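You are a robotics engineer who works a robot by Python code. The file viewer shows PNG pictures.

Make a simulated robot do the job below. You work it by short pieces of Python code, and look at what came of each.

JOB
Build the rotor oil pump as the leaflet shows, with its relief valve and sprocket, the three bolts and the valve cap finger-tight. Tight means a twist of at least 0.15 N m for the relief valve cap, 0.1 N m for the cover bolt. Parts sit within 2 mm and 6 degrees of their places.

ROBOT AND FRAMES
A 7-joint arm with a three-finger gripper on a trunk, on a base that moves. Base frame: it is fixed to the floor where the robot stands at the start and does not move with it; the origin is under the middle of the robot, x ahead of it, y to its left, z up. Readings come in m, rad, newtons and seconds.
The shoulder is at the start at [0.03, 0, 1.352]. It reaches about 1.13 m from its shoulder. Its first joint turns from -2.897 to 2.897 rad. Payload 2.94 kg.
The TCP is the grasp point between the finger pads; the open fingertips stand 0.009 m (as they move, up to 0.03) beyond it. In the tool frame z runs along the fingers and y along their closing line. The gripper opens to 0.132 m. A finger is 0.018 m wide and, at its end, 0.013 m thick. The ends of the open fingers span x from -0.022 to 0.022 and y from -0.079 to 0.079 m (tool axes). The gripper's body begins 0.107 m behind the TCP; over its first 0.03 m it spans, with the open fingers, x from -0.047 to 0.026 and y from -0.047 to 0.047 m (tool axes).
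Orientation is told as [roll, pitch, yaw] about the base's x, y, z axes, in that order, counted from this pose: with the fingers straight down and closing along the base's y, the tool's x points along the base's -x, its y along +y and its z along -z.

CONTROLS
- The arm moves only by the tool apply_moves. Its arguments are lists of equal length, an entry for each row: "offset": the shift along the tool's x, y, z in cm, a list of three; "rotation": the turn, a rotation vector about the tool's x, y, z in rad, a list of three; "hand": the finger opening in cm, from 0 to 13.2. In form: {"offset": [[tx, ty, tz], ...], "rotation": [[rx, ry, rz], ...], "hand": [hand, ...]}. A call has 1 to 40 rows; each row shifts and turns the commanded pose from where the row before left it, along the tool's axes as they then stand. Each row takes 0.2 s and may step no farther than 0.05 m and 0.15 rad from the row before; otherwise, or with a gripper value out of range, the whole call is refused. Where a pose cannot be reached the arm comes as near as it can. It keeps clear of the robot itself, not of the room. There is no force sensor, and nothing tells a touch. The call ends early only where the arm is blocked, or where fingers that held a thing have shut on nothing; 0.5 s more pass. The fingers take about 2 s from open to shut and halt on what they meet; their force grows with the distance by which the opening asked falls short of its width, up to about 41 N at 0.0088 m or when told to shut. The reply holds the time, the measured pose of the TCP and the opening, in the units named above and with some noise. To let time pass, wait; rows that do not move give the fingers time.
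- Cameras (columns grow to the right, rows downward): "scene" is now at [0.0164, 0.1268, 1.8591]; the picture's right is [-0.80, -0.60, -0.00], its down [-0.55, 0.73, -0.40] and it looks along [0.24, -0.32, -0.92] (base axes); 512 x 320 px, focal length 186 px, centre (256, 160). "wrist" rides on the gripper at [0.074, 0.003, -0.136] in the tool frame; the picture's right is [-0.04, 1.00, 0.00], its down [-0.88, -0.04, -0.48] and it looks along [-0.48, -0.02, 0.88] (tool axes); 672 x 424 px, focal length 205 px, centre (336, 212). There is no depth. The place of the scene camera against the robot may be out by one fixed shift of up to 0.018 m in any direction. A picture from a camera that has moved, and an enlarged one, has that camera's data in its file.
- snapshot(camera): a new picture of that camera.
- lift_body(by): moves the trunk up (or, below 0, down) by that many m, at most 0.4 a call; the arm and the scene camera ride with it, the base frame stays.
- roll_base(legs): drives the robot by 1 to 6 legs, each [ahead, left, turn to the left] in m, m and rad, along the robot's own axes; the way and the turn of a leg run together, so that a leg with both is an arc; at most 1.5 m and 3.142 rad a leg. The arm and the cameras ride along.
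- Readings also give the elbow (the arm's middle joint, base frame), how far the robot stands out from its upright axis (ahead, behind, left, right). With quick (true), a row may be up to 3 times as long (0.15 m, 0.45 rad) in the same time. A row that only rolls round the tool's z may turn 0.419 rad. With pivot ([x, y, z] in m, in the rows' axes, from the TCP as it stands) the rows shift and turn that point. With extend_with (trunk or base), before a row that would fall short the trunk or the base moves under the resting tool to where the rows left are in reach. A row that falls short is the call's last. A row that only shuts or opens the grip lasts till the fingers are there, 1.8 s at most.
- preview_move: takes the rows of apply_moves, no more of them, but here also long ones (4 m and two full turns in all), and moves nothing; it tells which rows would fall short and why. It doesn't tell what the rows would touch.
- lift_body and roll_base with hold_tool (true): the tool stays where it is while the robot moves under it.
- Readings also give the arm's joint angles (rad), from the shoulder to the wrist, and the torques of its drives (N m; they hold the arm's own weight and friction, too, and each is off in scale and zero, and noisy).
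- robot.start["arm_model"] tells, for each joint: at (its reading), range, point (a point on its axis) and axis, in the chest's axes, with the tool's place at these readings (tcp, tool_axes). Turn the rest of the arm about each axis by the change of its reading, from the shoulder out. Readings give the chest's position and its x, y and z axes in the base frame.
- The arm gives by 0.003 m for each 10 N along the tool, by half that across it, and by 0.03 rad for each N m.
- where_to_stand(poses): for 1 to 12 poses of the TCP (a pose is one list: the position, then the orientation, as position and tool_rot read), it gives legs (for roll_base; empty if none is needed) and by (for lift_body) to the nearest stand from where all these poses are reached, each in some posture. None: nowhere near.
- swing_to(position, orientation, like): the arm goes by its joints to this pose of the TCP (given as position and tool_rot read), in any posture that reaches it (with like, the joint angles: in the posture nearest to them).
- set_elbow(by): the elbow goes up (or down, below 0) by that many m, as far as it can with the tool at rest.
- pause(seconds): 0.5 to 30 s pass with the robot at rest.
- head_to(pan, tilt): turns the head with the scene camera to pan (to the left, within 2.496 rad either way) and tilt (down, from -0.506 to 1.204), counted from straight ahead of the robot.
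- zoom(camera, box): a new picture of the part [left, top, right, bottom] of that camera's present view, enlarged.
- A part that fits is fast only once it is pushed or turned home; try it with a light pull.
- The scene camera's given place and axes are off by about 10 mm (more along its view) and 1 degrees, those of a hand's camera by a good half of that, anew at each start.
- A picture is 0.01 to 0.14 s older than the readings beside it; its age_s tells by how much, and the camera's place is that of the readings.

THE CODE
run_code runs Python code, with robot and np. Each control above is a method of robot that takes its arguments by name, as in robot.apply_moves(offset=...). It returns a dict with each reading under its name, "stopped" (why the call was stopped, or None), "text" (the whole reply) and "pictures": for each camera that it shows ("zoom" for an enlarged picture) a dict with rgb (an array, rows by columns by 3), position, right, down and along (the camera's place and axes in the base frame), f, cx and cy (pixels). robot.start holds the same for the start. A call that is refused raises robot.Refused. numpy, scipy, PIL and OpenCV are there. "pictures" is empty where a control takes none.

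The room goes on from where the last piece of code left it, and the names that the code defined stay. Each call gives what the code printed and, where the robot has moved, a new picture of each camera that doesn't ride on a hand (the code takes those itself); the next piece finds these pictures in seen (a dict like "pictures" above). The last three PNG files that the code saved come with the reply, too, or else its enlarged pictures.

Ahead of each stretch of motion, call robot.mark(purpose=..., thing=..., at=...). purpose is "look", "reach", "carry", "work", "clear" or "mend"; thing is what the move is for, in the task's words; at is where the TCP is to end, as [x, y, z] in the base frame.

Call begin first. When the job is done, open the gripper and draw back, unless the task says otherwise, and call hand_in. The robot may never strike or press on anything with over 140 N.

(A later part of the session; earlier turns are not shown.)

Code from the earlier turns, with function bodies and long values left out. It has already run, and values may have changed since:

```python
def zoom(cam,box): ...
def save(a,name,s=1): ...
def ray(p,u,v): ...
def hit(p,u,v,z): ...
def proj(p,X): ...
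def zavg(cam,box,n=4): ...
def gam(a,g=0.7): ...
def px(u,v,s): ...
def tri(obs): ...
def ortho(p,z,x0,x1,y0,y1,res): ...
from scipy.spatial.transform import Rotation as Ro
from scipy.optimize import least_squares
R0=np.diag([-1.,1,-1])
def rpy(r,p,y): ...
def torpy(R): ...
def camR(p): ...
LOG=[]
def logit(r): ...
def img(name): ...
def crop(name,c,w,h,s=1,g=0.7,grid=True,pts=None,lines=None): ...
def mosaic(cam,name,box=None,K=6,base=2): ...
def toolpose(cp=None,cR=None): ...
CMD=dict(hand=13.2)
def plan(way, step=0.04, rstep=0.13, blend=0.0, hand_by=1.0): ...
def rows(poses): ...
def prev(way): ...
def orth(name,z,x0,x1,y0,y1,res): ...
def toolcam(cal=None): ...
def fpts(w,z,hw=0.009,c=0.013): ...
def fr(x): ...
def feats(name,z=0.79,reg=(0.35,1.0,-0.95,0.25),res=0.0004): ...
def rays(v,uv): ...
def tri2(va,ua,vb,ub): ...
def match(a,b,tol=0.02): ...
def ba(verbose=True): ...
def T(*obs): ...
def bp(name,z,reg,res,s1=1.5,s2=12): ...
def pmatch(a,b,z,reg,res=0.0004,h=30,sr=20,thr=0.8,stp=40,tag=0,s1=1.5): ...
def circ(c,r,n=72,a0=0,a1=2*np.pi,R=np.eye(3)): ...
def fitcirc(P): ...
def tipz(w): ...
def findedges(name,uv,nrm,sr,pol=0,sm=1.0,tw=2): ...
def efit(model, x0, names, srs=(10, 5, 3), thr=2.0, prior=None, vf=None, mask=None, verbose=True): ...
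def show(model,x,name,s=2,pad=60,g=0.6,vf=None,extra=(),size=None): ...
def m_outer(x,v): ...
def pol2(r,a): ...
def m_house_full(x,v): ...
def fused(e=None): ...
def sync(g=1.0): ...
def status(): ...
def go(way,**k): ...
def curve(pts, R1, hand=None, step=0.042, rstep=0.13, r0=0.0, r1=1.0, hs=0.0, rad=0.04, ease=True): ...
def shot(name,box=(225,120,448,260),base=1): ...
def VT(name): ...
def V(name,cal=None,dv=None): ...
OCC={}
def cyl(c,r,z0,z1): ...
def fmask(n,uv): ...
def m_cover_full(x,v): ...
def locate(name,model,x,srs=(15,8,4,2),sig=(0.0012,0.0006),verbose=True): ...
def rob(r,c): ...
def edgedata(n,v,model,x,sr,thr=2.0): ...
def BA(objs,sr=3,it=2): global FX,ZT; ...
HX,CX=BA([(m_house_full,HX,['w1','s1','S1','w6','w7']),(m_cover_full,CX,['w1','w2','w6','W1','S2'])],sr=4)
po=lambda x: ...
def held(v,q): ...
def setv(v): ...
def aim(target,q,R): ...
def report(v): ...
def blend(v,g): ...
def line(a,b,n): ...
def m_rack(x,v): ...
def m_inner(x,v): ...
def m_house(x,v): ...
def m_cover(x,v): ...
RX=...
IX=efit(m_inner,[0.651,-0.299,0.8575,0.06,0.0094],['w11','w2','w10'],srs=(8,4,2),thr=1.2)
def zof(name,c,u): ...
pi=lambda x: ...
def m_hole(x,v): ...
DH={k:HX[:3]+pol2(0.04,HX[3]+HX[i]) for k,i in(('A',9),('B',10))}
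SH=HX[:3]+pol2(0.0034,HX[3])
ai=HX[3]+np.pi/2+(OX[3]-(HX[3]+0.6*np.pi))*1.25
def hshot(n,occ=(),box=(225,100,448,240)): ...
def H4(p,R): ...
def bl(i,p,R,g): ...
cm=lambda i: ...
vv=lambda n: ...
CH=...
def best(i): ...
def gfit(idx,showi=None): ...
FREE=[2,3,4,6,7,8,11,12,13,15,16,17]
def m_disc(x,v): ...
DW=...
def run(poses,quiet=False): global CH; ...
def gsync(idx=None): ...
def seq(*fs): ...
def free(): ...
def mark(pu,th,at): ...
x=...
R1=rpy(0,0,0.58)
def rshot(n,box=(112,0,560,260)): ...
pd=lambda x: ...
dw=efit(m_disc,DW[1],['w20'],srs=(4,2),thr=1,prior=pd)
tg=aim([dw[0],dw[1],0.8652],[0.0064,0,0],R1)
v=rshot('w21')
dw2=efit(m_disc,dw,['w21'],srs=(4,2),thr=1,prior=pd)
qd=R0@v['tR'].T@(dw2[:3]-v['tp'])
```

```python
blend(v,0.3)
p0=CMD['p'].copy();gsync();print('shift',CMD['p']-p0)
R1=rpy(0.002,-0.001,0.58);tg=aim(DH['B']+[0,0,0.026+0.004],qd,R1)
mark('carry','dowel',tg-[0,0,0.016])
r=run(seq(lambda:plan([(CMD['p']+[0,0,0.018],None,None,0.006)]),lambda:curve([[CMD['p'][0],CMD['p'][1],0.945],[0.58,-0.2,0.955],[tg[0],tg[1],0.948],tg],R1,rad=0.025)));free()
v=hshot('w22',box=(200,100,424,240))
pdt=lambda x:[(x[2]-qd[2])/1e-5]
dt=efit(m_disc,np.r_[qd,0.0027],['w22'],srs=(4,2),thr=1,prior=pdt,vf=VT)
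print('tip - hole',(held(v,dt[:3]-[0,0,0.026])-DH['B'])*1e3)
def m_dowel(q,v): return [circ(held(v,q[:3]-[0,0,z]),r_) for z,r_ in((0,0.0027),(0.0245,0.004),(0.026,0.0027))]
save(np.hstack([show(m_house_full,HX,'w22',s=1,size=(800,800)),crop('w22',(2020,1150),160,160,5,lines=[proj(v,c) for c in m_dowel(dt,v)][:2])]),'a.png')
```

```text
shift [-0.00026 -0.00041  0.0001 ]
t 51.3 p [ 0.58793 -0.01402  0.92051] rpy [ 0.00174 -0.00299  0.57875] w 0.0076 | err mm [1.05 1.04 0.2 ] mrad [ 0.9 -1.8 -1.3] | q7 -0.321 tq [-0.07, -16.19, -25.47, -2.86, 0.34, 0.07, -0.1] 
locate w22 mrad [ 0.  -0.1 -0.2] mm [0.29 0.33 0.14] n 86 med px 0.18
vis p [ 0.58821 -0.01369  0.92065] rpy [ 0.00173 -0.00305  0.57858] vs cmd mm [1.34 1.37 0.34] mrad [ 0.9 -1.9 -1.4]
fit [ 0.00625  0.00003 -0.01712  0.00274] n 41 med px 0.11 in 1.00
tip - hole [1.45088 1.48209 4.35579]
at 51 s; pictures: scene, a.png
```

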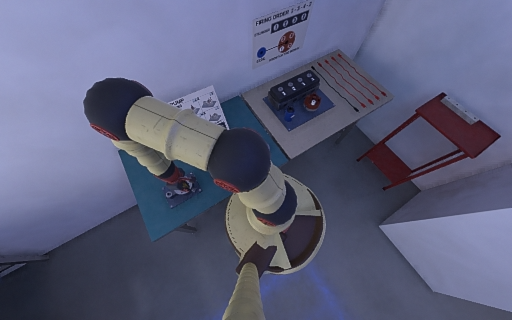

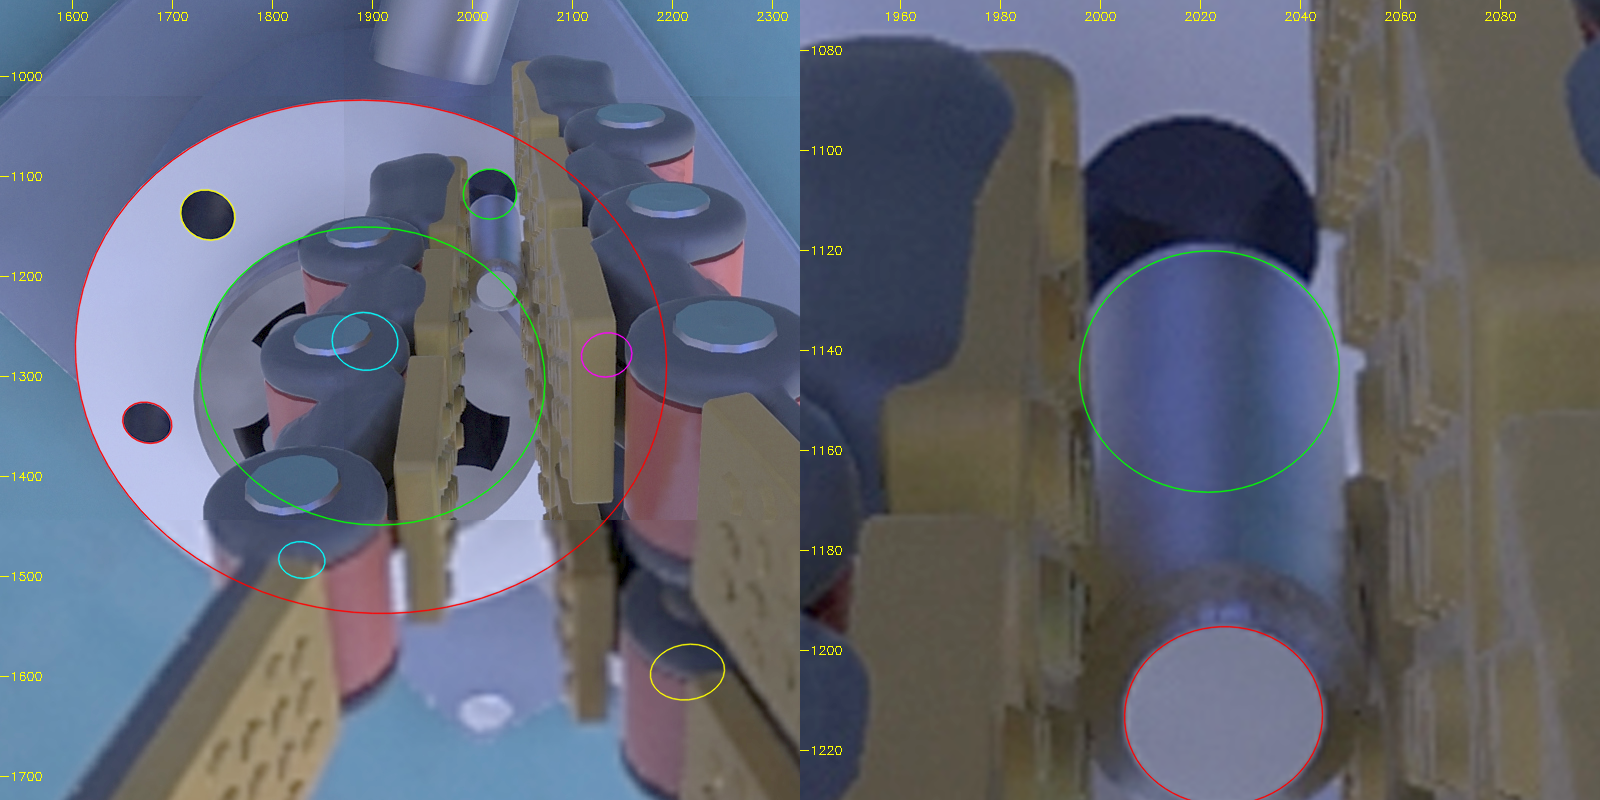

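```python
blend(v,0.75);qt=dt[:3]-[0.0001,0,0.026]
tg=aim(DH['B'],qt,R1)
r=go([(tg+[0,0,0.002],R1,None,0.002),(tg-[0,0,0.004],R1,None,0.002)])
v=hshot('w23',box=(200,100,424,240))
dt=efit(m_disc,dt,['w23'],srs=(6,2),thr=1,prior=pdt,vf=VT)
print('tip - hole',(held(v,dt[:3]-[0,0,0.026])-DH['B'])*1e3)
save(np.hstack([show(m_house_full,HX,'w23',s=1,size=(800,800)),crop('w23',(2020,1150),160,160,5)]),'a.png')
```

```text
t 53.0 p [ 0.58661 -0.01505  0.91187] rpy [ 0.00088 -0.00489  0.58669] w 0.0076 | err mm [-0.32  0.03 -0.44] mrad [ 1.2 -3.9  6.7] | q7 -0.325 tq [-1.57, -15.56, -21.98, -0.6, 0.29, 1.25, -0.12] 
locate w23 mrad [-0.   0.1 -0.2] mm [-0.06 -0.04 -0.1 ] n 81 med px 0.17
vis p [ 0.58655 -0.0151   0.91176] rpy [ 0.00089 -0.0048   0.58652] vs cmd mm [-0.38 -0.01 -0.54] mrad [ 1.2 -3.8  6.5]
fit [ 0.00625  0.00002 -0.01712  0.00273] n 41 med px 0.11 in 1.00
tip - hole [-0.14963  0.12575 -4.51759]
at 53 s; pictures: scene, a.png
```

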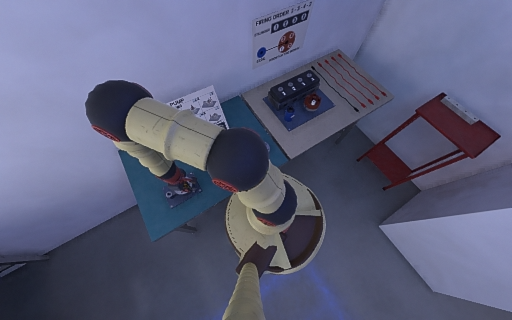

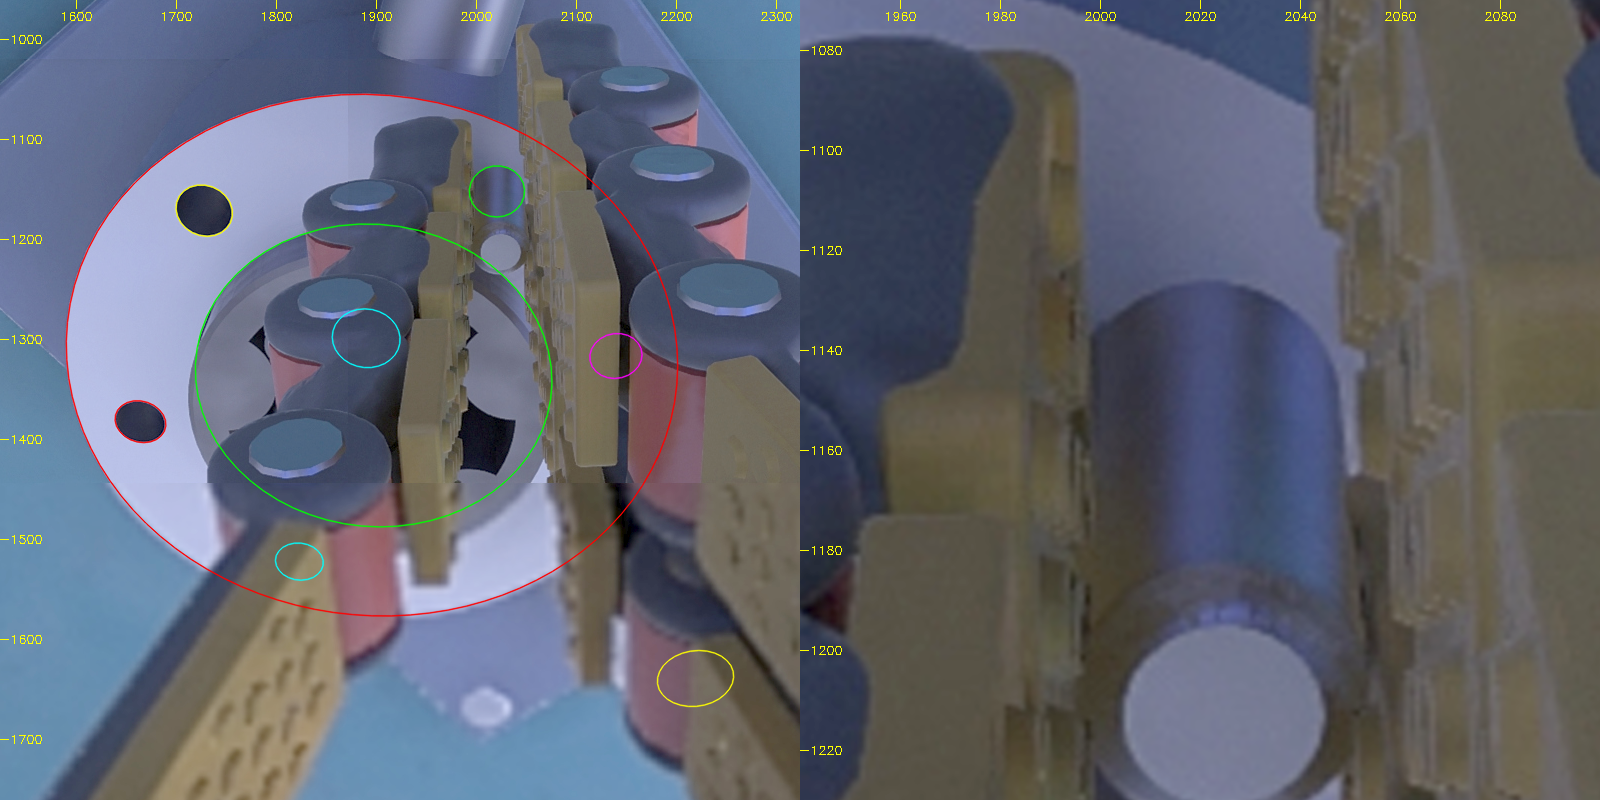

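```python
AM=robot.start['arm_model']
def fk(q):
    M=np.eye(4);ax=[];pt=[]
    for i in range(7):
        a=np.array(AM['axis'][i]);p=np.array(AM['point'][i])
        ax.append(M[:3,:3]@a);pt.append(M[:3,:3]@p+M[:3,3])
        Q=Ro.from_rotvec(a*(q[i]-AM['at'][i])).as_matrix();M=M@H4(p-Q@p,Q)
    return M[:3,:3]@np.array(AM['tcp'])+M[:3,3],M[:3,:3]@np.array(AM['tool_axes']).T,np.array(ax),np.array(pt)
def gfeat(q):
    p,R,ax,pt=fk(q);g=np.array([0,0,1.]);Ls=[(1,pt[2]-pt[1]),(2,pt[3]-pt[2]),(3,pt[5]-pt[3]),(5,p-pt[5])]
    return [[1.0]+[ax[j]@np.cross(l,g) for k,l in Ls if k>=j and j>0] for j in range(7)]
def force(e=None,dz=0.035,pr=True):
    e=e or LOG[-1];idx=[0,1]+[i for i in FREE if i not in(6,7,8,15,16,17)];Fs=[gfeat(LOG[i]['joint angles']) for i in idx];f=gfeat(e['joint angles']);d=[]
    for j in range(7):
        c=np.linalg.lstsq(np.array([a[j] for a in Fs]),np.array([LOG[i]['joint torques'][j] for i in idx]),rcond=3e-3)[0];d.append(e['joint torques'][j]-np.dot(c,f[j]))
    p,R,ax,pt=fk(e['joint angles']);J=np.cross(ax,p+R[:,2]*dz-pt);w=1/np.array([0.5,0.6,0.6,0.3,0.1,0.1,0.05])
    F=np.linalg.lstsq(J[:6]*w[:6,None],(np.array(d)*w)[:6],rcond=None)[0]
    if pr: print('pushes with N',np.round(F,1),'twist %.2f'%d[6],'dtau',np.round(d,2))
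    return F
F=force()
r=go([(CMD['p']+[-F[0]*0.00012,-F[1]*0.00012,-0.0095],None,None,0.0025)]);force()
v=hshot('w24',box=(200,100,424,240))
dt=efit(m_disc,dt,['w24'],srs=(6,2),thr=1,prior=pdt,vf=VT)
print('tip - hole',(held(v,dt[:3]-[0,0,0.026])-DH['B'])*1e3)
save(np.hstack([show(m_house_full,HX,'w24',s=1,size=(800,800)),crop('w24',(2020,1150),160,160,5)]),'a.png')
```

```text
pushes with N [-4.3  1.3  1.2] twist -0.03 dtau [-1.23  1.16  3.06  1.98  0.04  1.25 -0.03]
t 54.1 p [ 0.58618 -0.01445  0.9039 ] rpy [-0.00203 -0.00734  0.5854 ] w 0.0076 | err mm [-1.28  0.8   1.1 ] mrad [ 0.1 -7.5  5.4] | q7 -0.319 tq [-1.14, -13.68, -19.28, -0.18, 0.29, 1.23, -0.11] 
pushes with N [-3.9  0.7 -4.5] twist -0.02 dtau [-0.8   3.17  5.59  2.26  0.04  1.23 -0.02]
locate w24 mrad [-0.1  0.1 -0.1] mm [ 0.26 -0.56  0.04] n 75 med px 0.19
vis p [ 0.58644 -0.01501  0.90394] rpy [-0.0021  -0.00722  0.58532] vs cmd mm [-1.01  0.24  1.14] mrad [ 0.  -7.5  5.3]
fit [ 0.00626  0.00001 -0.01712  0.00274] n 41 med px 0.07 in 1.00
tip - hole [ -0.09348   0.15824 -12.32047]
at 54 s; pictures: scene, a.png
```

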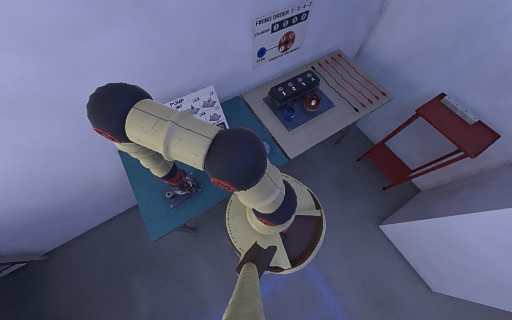

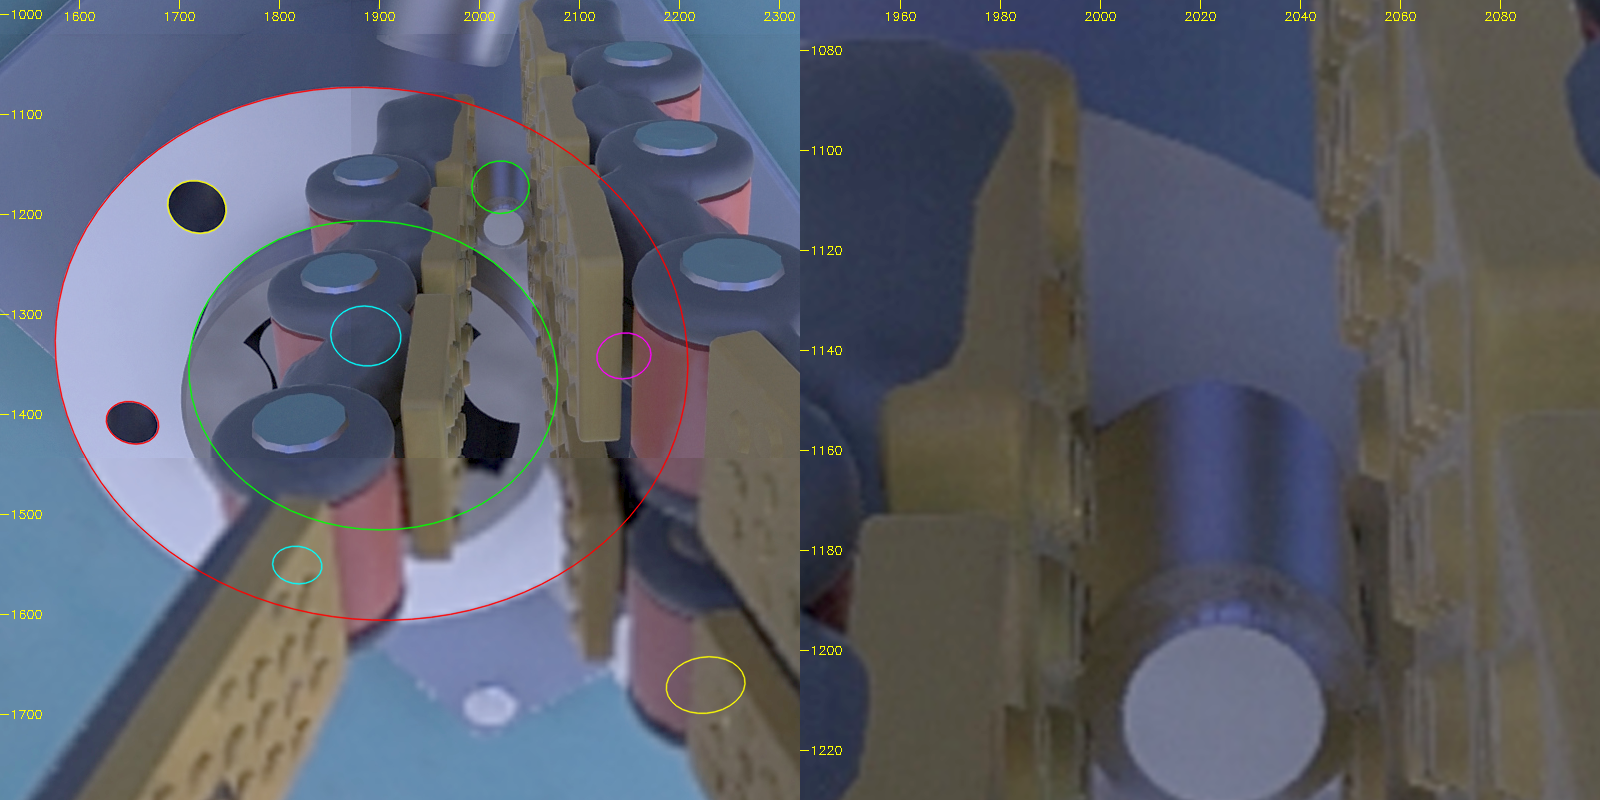

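```python
mark('clear','dowel',CMD['p']+[0,0,0.045])
r=run(seq(lambda:plan([(CMD['p']+[0.0004,0,0.0012],None,1.8),(CMD['p']+[0,0,0.022],None,1.8,0.008)])));free()
v=hshot('w25',box=(200,100,424,240))
x=efit(m_disc,np.r_[DH['B']+[0,0,0.014],0.0027],['w25'],srs=(4,2),thr=1,prior=lambda x:[(x[0]-DH['B'][0])/1e-5]);print('dowel top',(x[:3]-DH['B'])*1e3)
save(show(m_disc,x,'w25',s=2,size=(500,400)),'b.png')
assert abs(x[2]-DH['B'][2]-0.014)<0.001
gsync();R1=rpy(0,0,-0.6)
tg=aim([DW[0][0],DW[0][1],0.8472+0.006+0.029],[-0.0064,0,0],R1)
mark('reach','dowel',tg-[0,0,0.017])
r=run(curve([[0.578,-0.04,0.95],[0.595,-0.36,0.935],tg+[0,0,0.025],tg],R1,r0=0.12,r1=0.88,rad=0.03));free()
v=rshot('w26')
dw=efit(m_disc,DW[0],['w26'],srs=(4,2),thr=1,prior=pd)
print('part in tool',R0@v['tR'].T@(dw[:3]-v['tp'])*1e3)
save(crop('w26',(2016,1000),1500,1100,1,lines=[proj(v,c[0]) for c in m_rack(RX,v)+m_disc(dw,v)]),'a.png')
```

```text
t 55.5 p [ 0.58637 -0.01574  0.92422] rpy [0.00784 0.003   0.58625] w 0.0177 | err mm [-1.08 -0.5  -0.59] mrad [2.7 6.6 6.2] | q7 -0.349 tq [0.09, -16.39, -25.23, -2.74, 0.32, 0.14, -0.11] 
locate w25 mrad [-0.1  0.1 -0. ] mm [ 0.05  0.09 -0.12] n 75 med px 0.21
vis p [ 0.58642 -0.01565  0.9241 ] rpy [0.0078  0.0031  0.58622] vs cmd mm [-1.03 -0.41 -0.71] mrad [2.6 6.6 6.2]
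fit [ 0.59205 -0.01148  0.88666  0.00273] n 41 med px 0.16 in 0.83
dowel top [ 0.       0.12375 13.47446]
t 60.6 p [ 0.60016 -0.45521  0.88187] rpy [ 0.00371  0.00085 -0.59778] w 0.0177 | err mm [ 1.94  0.13 -0.33] mrad [ 3.5 -1.4  2.2] | q7 -0.059 tq [-0.61, -20.72, -27.35, -3.91, 0.16, -0.13, -0.06] 
locate w26 mrad [-0.2 -0.2  0. ] mm [-0.08  0.7  -0.13] n 105 med px 0.13
vis p [ 0.60008 -0.45451  0.88174] rpy [ 0.00364  0.00055 -0.59775] vs cmd mm [ 1.87  0.84 -0.46] mrad [ 3.3 -1.6  2.2]
fit [ 0.59295 -0.45177  0.8472   0.00268] n 41 med px 0.18 in 0.93
part in tool [ -7.41193  -1.88002 -34.53755]
at 61 s; pictures: scene, b.png, a.png
```

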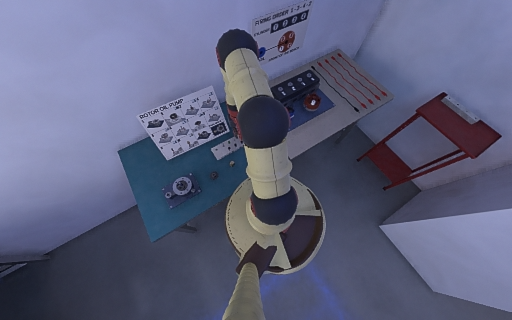

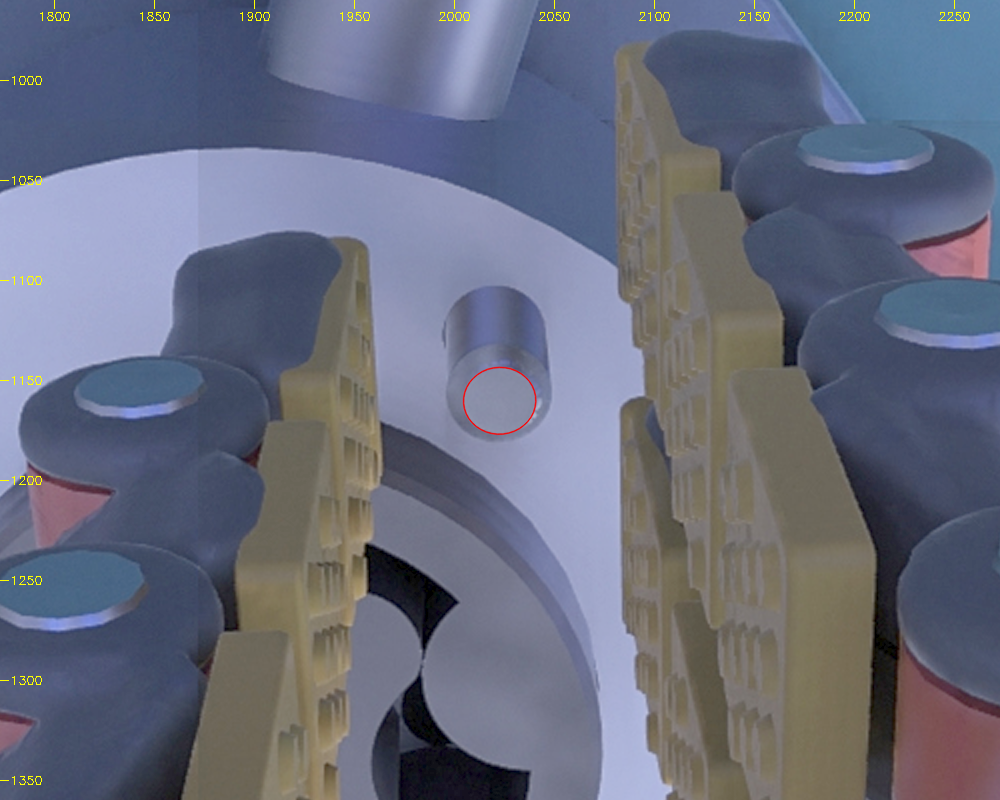

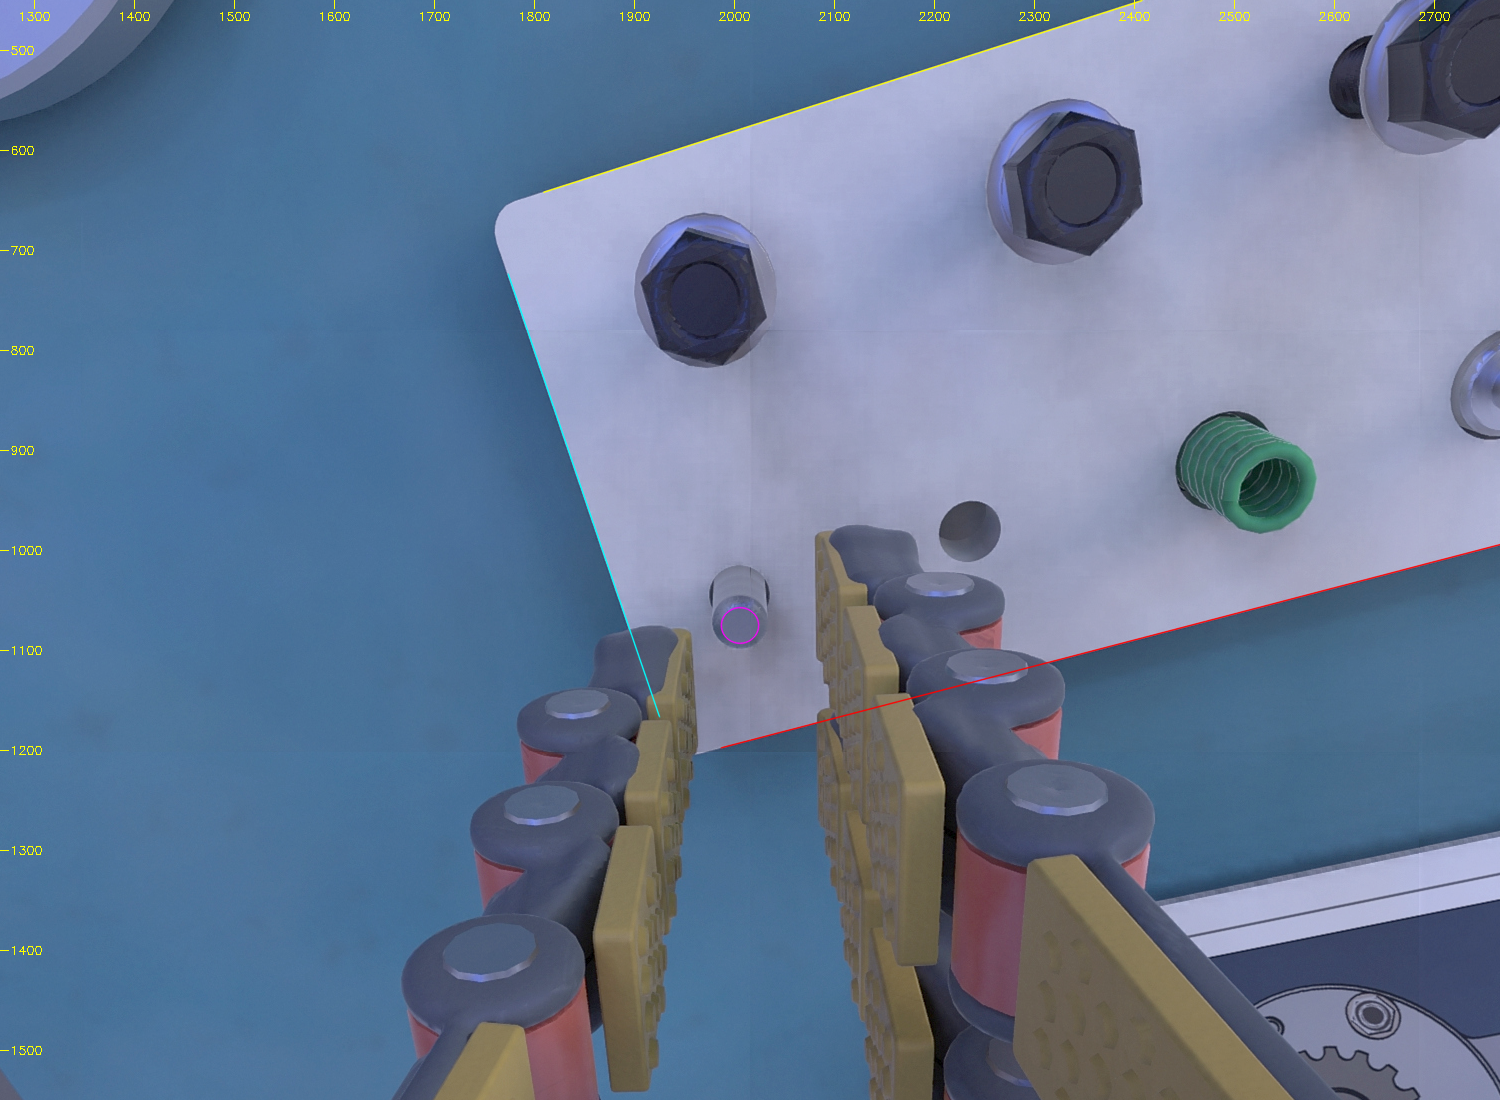

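```python
efit(m_hole,[*DW[1][:2],0.0045,0.012,RX[2]],['w26'],srs=(4,3,2),thr=0.8,prior=lambda x:[(x[4]-RX[2])/1e-6])
blend(v,0.6);tg=aim([dw[0],dw[1],0.8652],[-0.0064,0,0],R1)
r=go([(tg,R1,None,0.006),(tg,R1,0.15)]);force()
v=rshot('w27')
dw2=efit(m_disc,dw,['w27'],srs=(4,2),thr=1,prior=pd)
qd=R0@v['tR'].T@(dw2[:3]-v['tp']);print('part in tool',qd*1e3)
save(crop('w27',(2020,1100),300,300,3,lines=[proj(v,c[0]) for c in m_disc(dw2,v)]),'a.png')
```

```text
fit [ 0.60573 -0.41811  0.00461  0.01185  0.83323] n 61 med px 0.07 in 1.00
t 62.7 p [ 0.59791 -0.4557   0.86562] rpy [ 0.00446  0.00202 -0.59737] w 0.0076 | err mm [-0.33 -0.31  0.42] mrad [ 4.8 -0.8  2.6] | q7 -0.066 tq [-0.37, -20.73, -27.41, -4.01, 0.24, -0.01, -0.09] 
pushes with N [ 0.   0.  -0.2] twist -0.00 dtau [-0.04  0.1   0.03  0.06 -0.01 -0.01 -0.  ]
locate w27 mrad [-0.4  0.1 -0.3] mm [-0.56  0.15 -0.14] n 102 med px 0.18
vis p [ 0.59735 -0.45555  0.86547] rpy [ 0.00404  0.00185 -0.59767] vs cmd mm [-0.88 -0.16  0.27] mrad [ 4.4 -0.8  2.3]
fit [ 0.59262 -0.4524   0.8472   0.00272] n 41 med px 0.11 in 1.00
part in tool [ -5.64788  -0.12753 -18.28243]
at 63 s; pictures: scene, a.png
```

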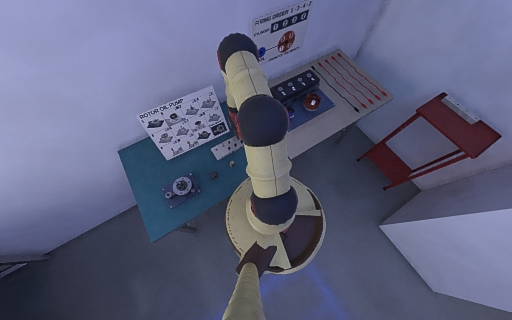

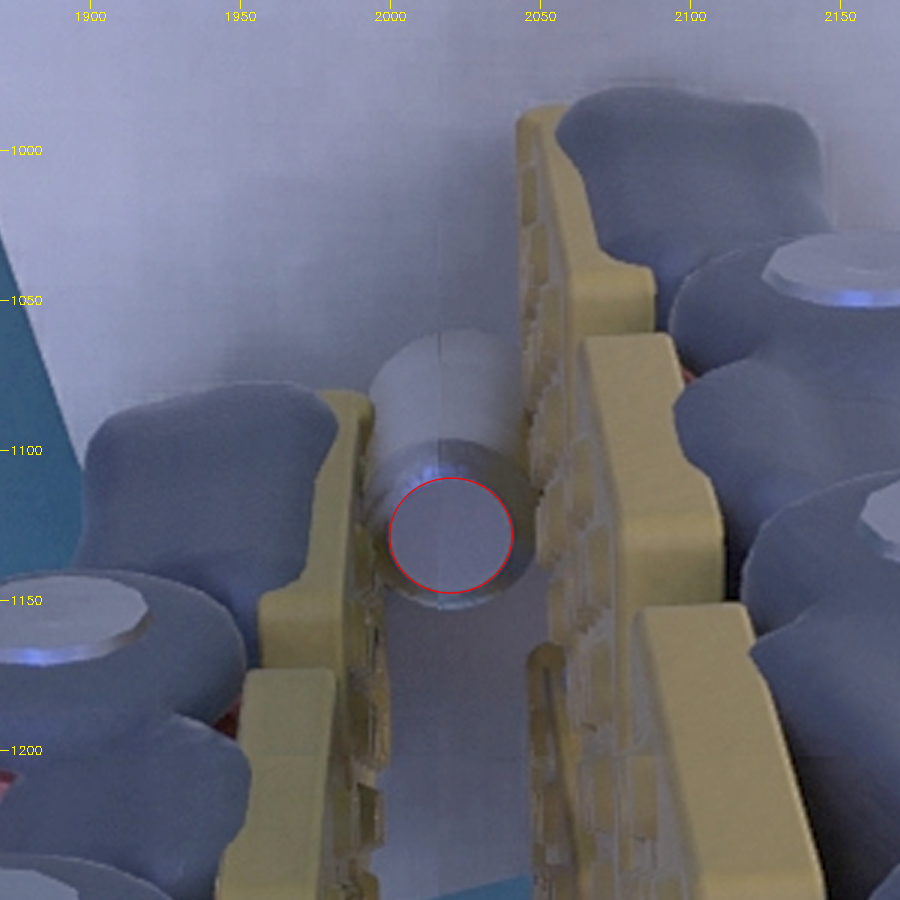

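```python
def gfit(idx,showi=None,ret=False):
    B={i:best(i) for i in set(idx)|set(showi or [])}
    def er(g,i):
        M=H4(g[3:6],Ro.from_rotvec(g[:3]).as_matrix())@LOG[i]['ch']@H4(g[9:],Ro.from_rotvec(g[6:9]).as_matrix());p,R=B[i]
        return np.r_[(p-M[:3,3])*1e3,Ro.from_matrix(R@M[:3,:3].T).as_rotvec()*1e3]
    s=least_squares(lambda g:np.concatenate([er(g,i)/[.7,.7,.7,3,3,3] for i in idx]+[g[6:]/(0.002 if ret else 1e-7)]),np.zeros(12),x_scale=1e-3)
    if ret: print(s.x*1e3)
    for i in showi or []: print(i,LOG[i]['clock'],np.round(B[i][0],3),np.round(er(s.x,i),1),'' if i in idx else 'contact')
    return H4(s.x[3:6],Ro.from_rotvec(s.x[:3]).as_matrix())
gsync()
R1=rpy(0.001,0.002,-1.41);tg=aim(DH['A']+[0,0,0.026+0.004],qd,R1)
mark('carry','dowel',tg-[0,0,0.016])
r=run(seq(lambda:plan([(CMD['p']+[0,0,0.018],None,None,0.006)]),lambda:curve([[CMD['p'][0],CMD['p'][1],0.945],[0.625,-0.2,0.955],[tg[0],tg[1],0.948],tg],R1,r0=0.08,r1=0.88,rad=0.025)));free()
def hshot(n,occ=(),box=(225,100,448,240)):
    shot(n,box);v=V(n);OCC[n]=[proj(v,o) for o in list(occ)+[cyl(HX,0.0305,HX[2]-0.001,HX[2]+0.01),cyl(SH,0.007,HX[2],HX[2]+0.05),cyl(DH['B'],0.0048,HX[2],HX[2]+0.015)]]
    v=locate(n,m_house_full,HX);report(v);return v
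v=hshot('w28',box=(200,50,424,240))
dt=efit(m_disc,np.r_[qd,0.0027],['w28'],srs=(4,2),thr=1,prior=pdt,vf=VT)
print('tip - hole',(held(v,dt[:3]-[0,0,0.026])-DH['A'])*1e3)
save(np.hstack([show(m_house_full,HX,'w28',s=0.8,size=(1000,1000)),crop('w28',(2020,1080),160,160,5,lines=[proj(v,c) for c in m_dowel(dt,v)][:2])]),'a.png')
_=gfit(FREE[3:],FREE[3:],ret=True)
```

```text
t 68.3 p [ 0.65973 -0.04612  0.92185] rpy [-0.00158  0.00438 -1.41011] w 0.0076 | err mm [0.32 0.32 0.39] mrad [ 1.9  2.9 -0.1] | q7 1.562 tq [-1.18, -18.85, -27.51, -3.7, 0.15, -0.19, -0.06] 
locate w28 mrad [ 0.2 -0.1  0.5] mm [0.63 0.41 0.05] n 182 med px 0.21
vis p [ 0.66036 -0.04571  0.9219 ] rpy [-0.0014   0.00456 -1.40959] vs cmd mm [0.95 0.73 0.44] mrad [2.1 2.8 0.4]
fit [-0.0056  -0.00012 -0.01828  0.00271] n 41 med px 0.18 in 0.93
tip - hole [0.85477 0.82853 4.45443]
[-0.12404  0.50788 -3.00538  1.29642  1.87259  1.81243 -0.42089  1.05876 -0.31331  0.39888  0.16975  0.03108]
6 14.0 [ 0.529 -0.379  0.958] [-1.4  0.1 -0.9  1.1  5.5 -4.6] 
7 18.1 [ 0.631 -0.011  0.922] [-0.3 -1.  -0.3  2.8 -3.8  1. ] 
8 19.0 [ 0.632 -0.011  0.915] [ 0.7 -0.9 -0.3 -4.1 -1.8 -1.2] 
11 23.1 [ 0.626 -0.029  0.955] [ 0.8 -0.9 -0.4 -0.3 -3.3 -2.8] 
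12 26.4 [ 0.651 -0.297  0.943] [-0.6  0.   0.6 -0.2 -3.6  1.3] 
13 27.7 [ 0.651 -0.299  0.906] [-0.6 -0.2  1.   1.9 -0.9 -4.2] 
15 31.1 [ 0.648 -0.268  0.956] [0.9 0.3 0.9 2.3 1.5 4.3] 
16 34.3 [ 0.632 -0.014  0.953] [-0.4  0.  -0.3 -0.1 -0.6 -0.4] 
17 35.4 [ 0.632 -0.015  0.946] [-0.1 -0.5 -1.7 -1.   2.2  1.7] 
20 39.3 [ 0.626 -0.03   0.976] [-1.9 -0.3  1.  -1.4  2.9  2.9] 
21 43.7 [ 0.601 -0.42   0.883] [ 0.1  0.8  0.6 -2.3  2.2 -2.3] 
23 51.3 [ 0.588 -0.014  0.921] [ 1.1  1.3  0.3  0.8 -2.  -1.9] 
26 55.5 [ 0.586 -0.016  0.924] [-0.2  0.5 -0.5  3.2  5.   4.6] 
27 60.6 [ 0.6   -0.455  0.882] [ 1.5  0.4 -0.4  2.3 -1.1  1.8] 
29 68.3 [ 0.66  -0.046  0.922] [0.4 0.4 0.4 1.  3.8 0.4]
at 68 s; pictures: scene, a.png
```

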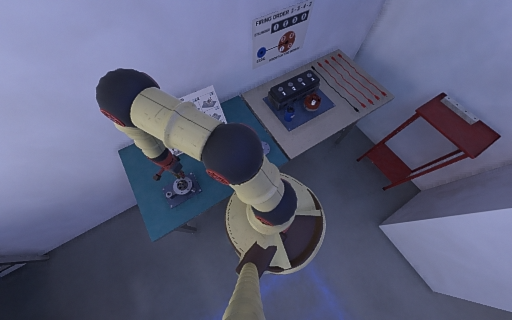

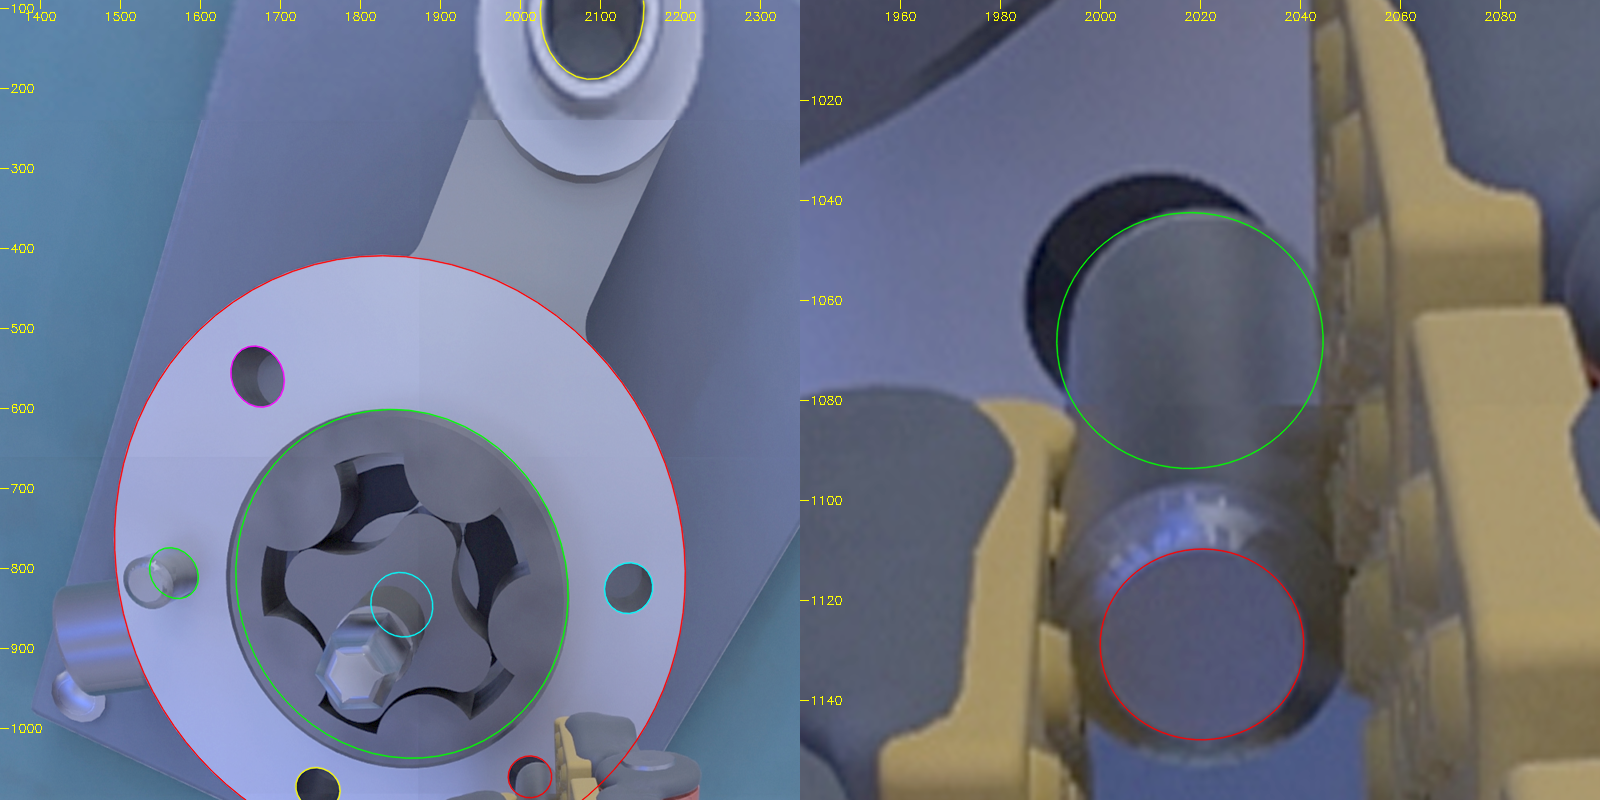

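```python
v=hshot('w28',box=(200,0,424,240))
save(crop('w28',(2090,160),400,320,3),'b.png')
blend(v,0.6);qt=dt[:3]-[0,0,0.026]
tg=aim(DH['A'],qt,R1)
r=go([(tg+[0,0,0.002],R1,None,0.003),(tg-[0,0,0.004],R1,None,0.002)]);F=force()
v=hshot('w29',box=(200,0,424,240))
dt=efit(m_disc,dt,['w29'],srs=(6,2),thr=1,prior=pdt,vf=VT)
print('tip - hole',(held(v,dt[:3]-[0,0,0.026])-DH['A'])*1e3)
save(np.hstack([crop('w29',(1900,900),800,800,1),crop('w29',(2020,1080),160,160,5)]),'a.png')
```

```text
locate w28 mrad [ 0.2 -0.2  0.6] mm [0.63 0.42 0.03] n 181 med px 0.22
vis p [ 0.66036 -0.0457   0.92188] rpy [-0.0014   0.00451 -1.40949] vs cmd mm [0.95 0.74 0.42] mrad [2.1 2.8 0.5]
t 69.6 p [ 0.65851 -0.04622  0.91238] rpy [-0.00154  0.0037  -1.40975] w 0.0076 | err mm [-0.87  0.22 -1.08] mrad [1.3 2.8 0.3] | q7 1.564 tq [-1.18, -19.04, -27.03, -3.65, 0.27, -0.28, -0.1] 
pushes with N [ 0.5  1.1 -1. ] twist -0.01 dtau [-0.79 -0.27 -0.05  0.12  0.03 -0.26 -0.01]
locate w29 mrad [ 0.  -0.1  0.3] mm [ 0.56 -0.05  0.2 ] n 172 med px 0.21
vis p [ 0.65907 -0.04627  0.91258] rpy [-0.00144  0.00369 -1.40948] vs cmd mm [-0.31  0.17 -0.88] mrad [1.3 2.7 0.5]
fit [-0.00559 -0.00012 -0.01828  0.00272] n 41 med px 0.13 in 0.98
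tip - hole [-0.42722  0.22199 -4.87107]
at 70 s; pictures: scene, b.png, a.png
```

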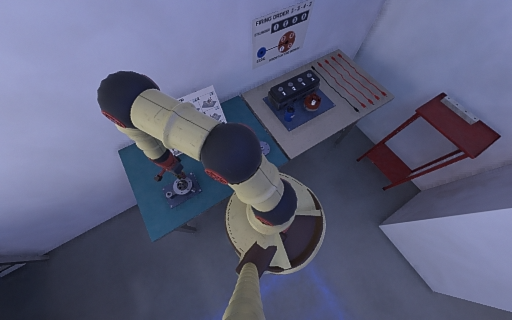

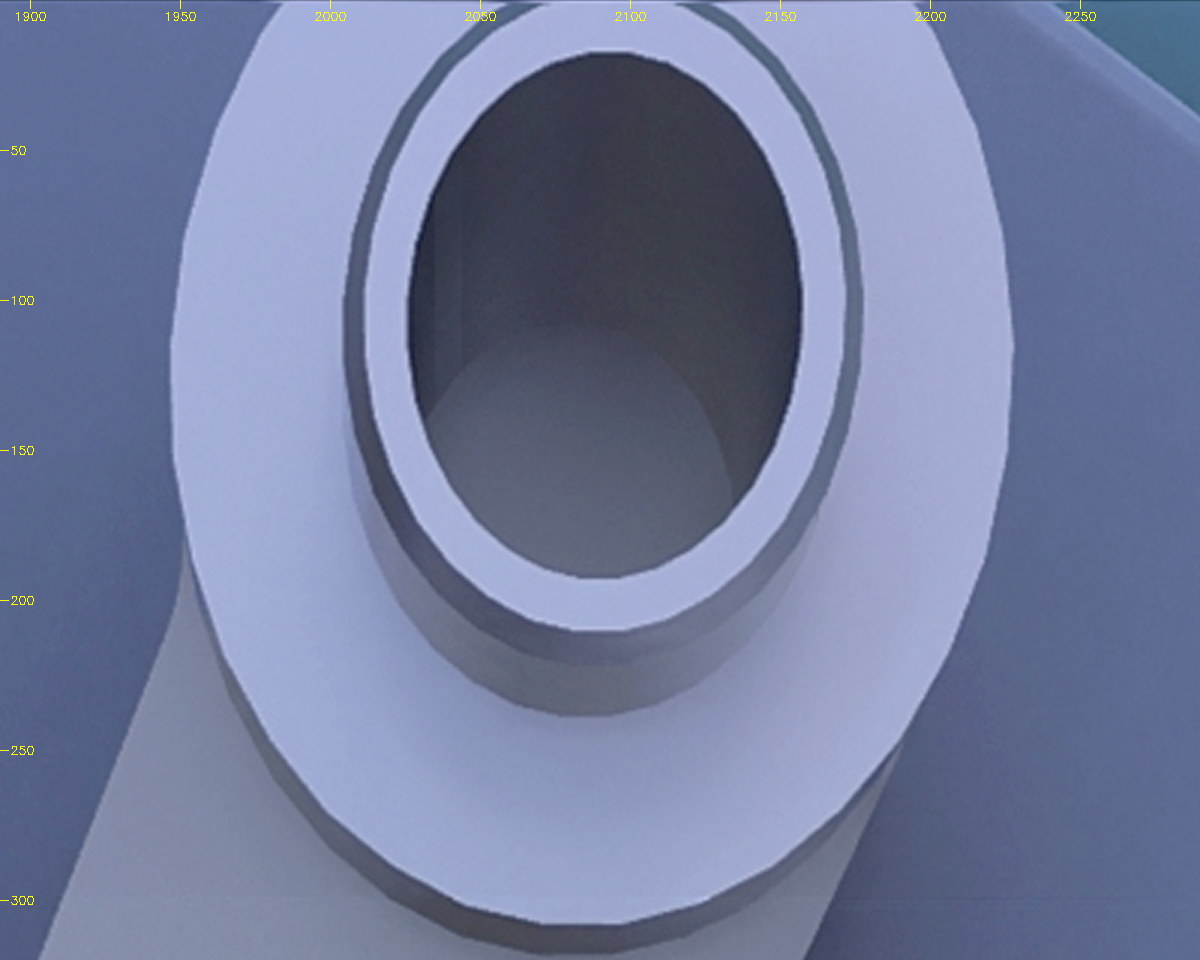

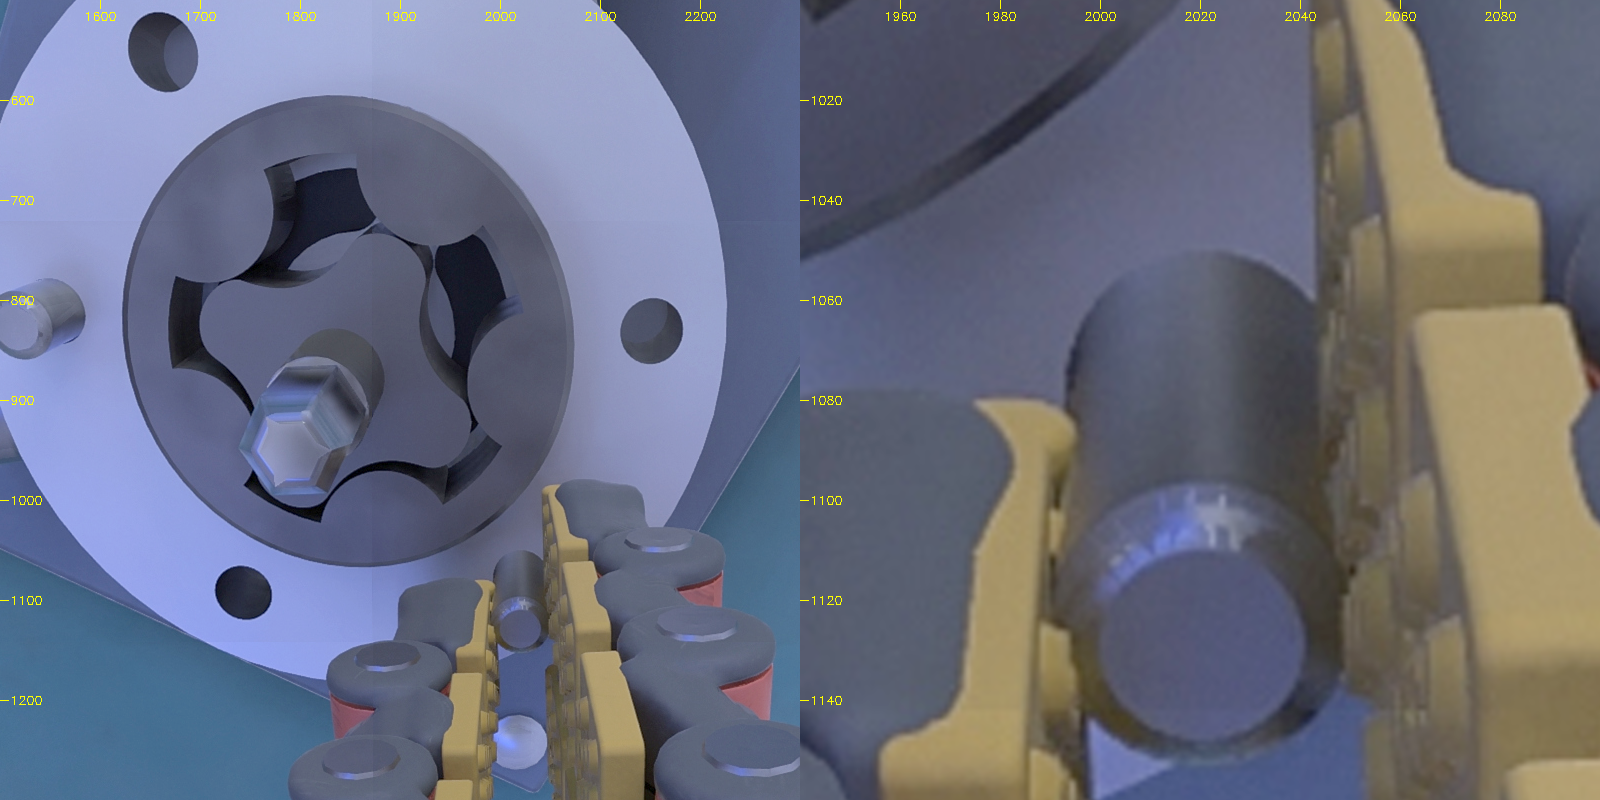

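```python
r=go([(CMD['p']+[0.0001,-0.0002,-0.0095],None,None,0.0025)]);force()
v=hshot('w30',box=(200,0,424,240))
dt=efit(m_disc,dt,['w30'],srs=(6,2),thr=1,prior=pdt,vf=VT)
print('tip - hole',(held(v,dt[:3]-[0,0,0.026])-DH['A'])*1e3)
save(np.hstack([crop('w30',(1900,900),800,800,1),crop('w30',(2020,1080),160,160,5)]),'a.png')
VP=HX[:3]+pol2(HX[12],HX[3])+pol2(HX[13],HX[3]+np.pi/2)+[0,0,HX[14]]
print('valve floor',zof('w28',VP+pol2(0.007,np.arctan2(*(VP-V('w28')['position'])[[1,0]])),(2078,107)),VP)
BH=[HX[:3]+pol2(0.04,HX[3]+k*2*np.pi/3) for k in range(3)]
save(np.hstack([crop('w29',proj(V('w29'),b),110,110,5) for b in BH]),'b.png')
```

```text
t 70.8 p [ 0.65967 -0.04653  0.90551] rpy [ 0.00343  0.00445 -1.40867] w 0.0076 | err mm [0.2  0.11 1.55] mrad [ 2.8 -2.   1.3] | q7 1.566 tq [-0.4, -16.1, -22.8, -2.22, 0.55, 0.17, -0.28] 
pushes with N [-0.9  1.4 -6.6] twist -0.19 dtau [-0.01  2.79  4.02  1.42  0.31  0.19 -0.19]
locate w30 mrad [-0.   0.1 -0.4] mm [-0.74  0.18  0.05] n 162 med px 0.20
vis p [ 0.65893 -0.04635  0.90557] rpy [ 0.00331  0.00446 -1.40907] vs cmd mm [-0.55  0.3   1.61] mrad [ 2.8 -1.9  0.9]
fit [-0.00559 -0.00011 -0.01828  0.00272] n 41 med px 0.11 in 0.98
tip - hole [ -0.35806   0.21281 -11.87677]
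valve floor (np.float64(0.8535), np.float64(10.6)) [0.65338 0.06885 0.8799 ]
at 71 s; pictures: scene, a.png, b.png
```

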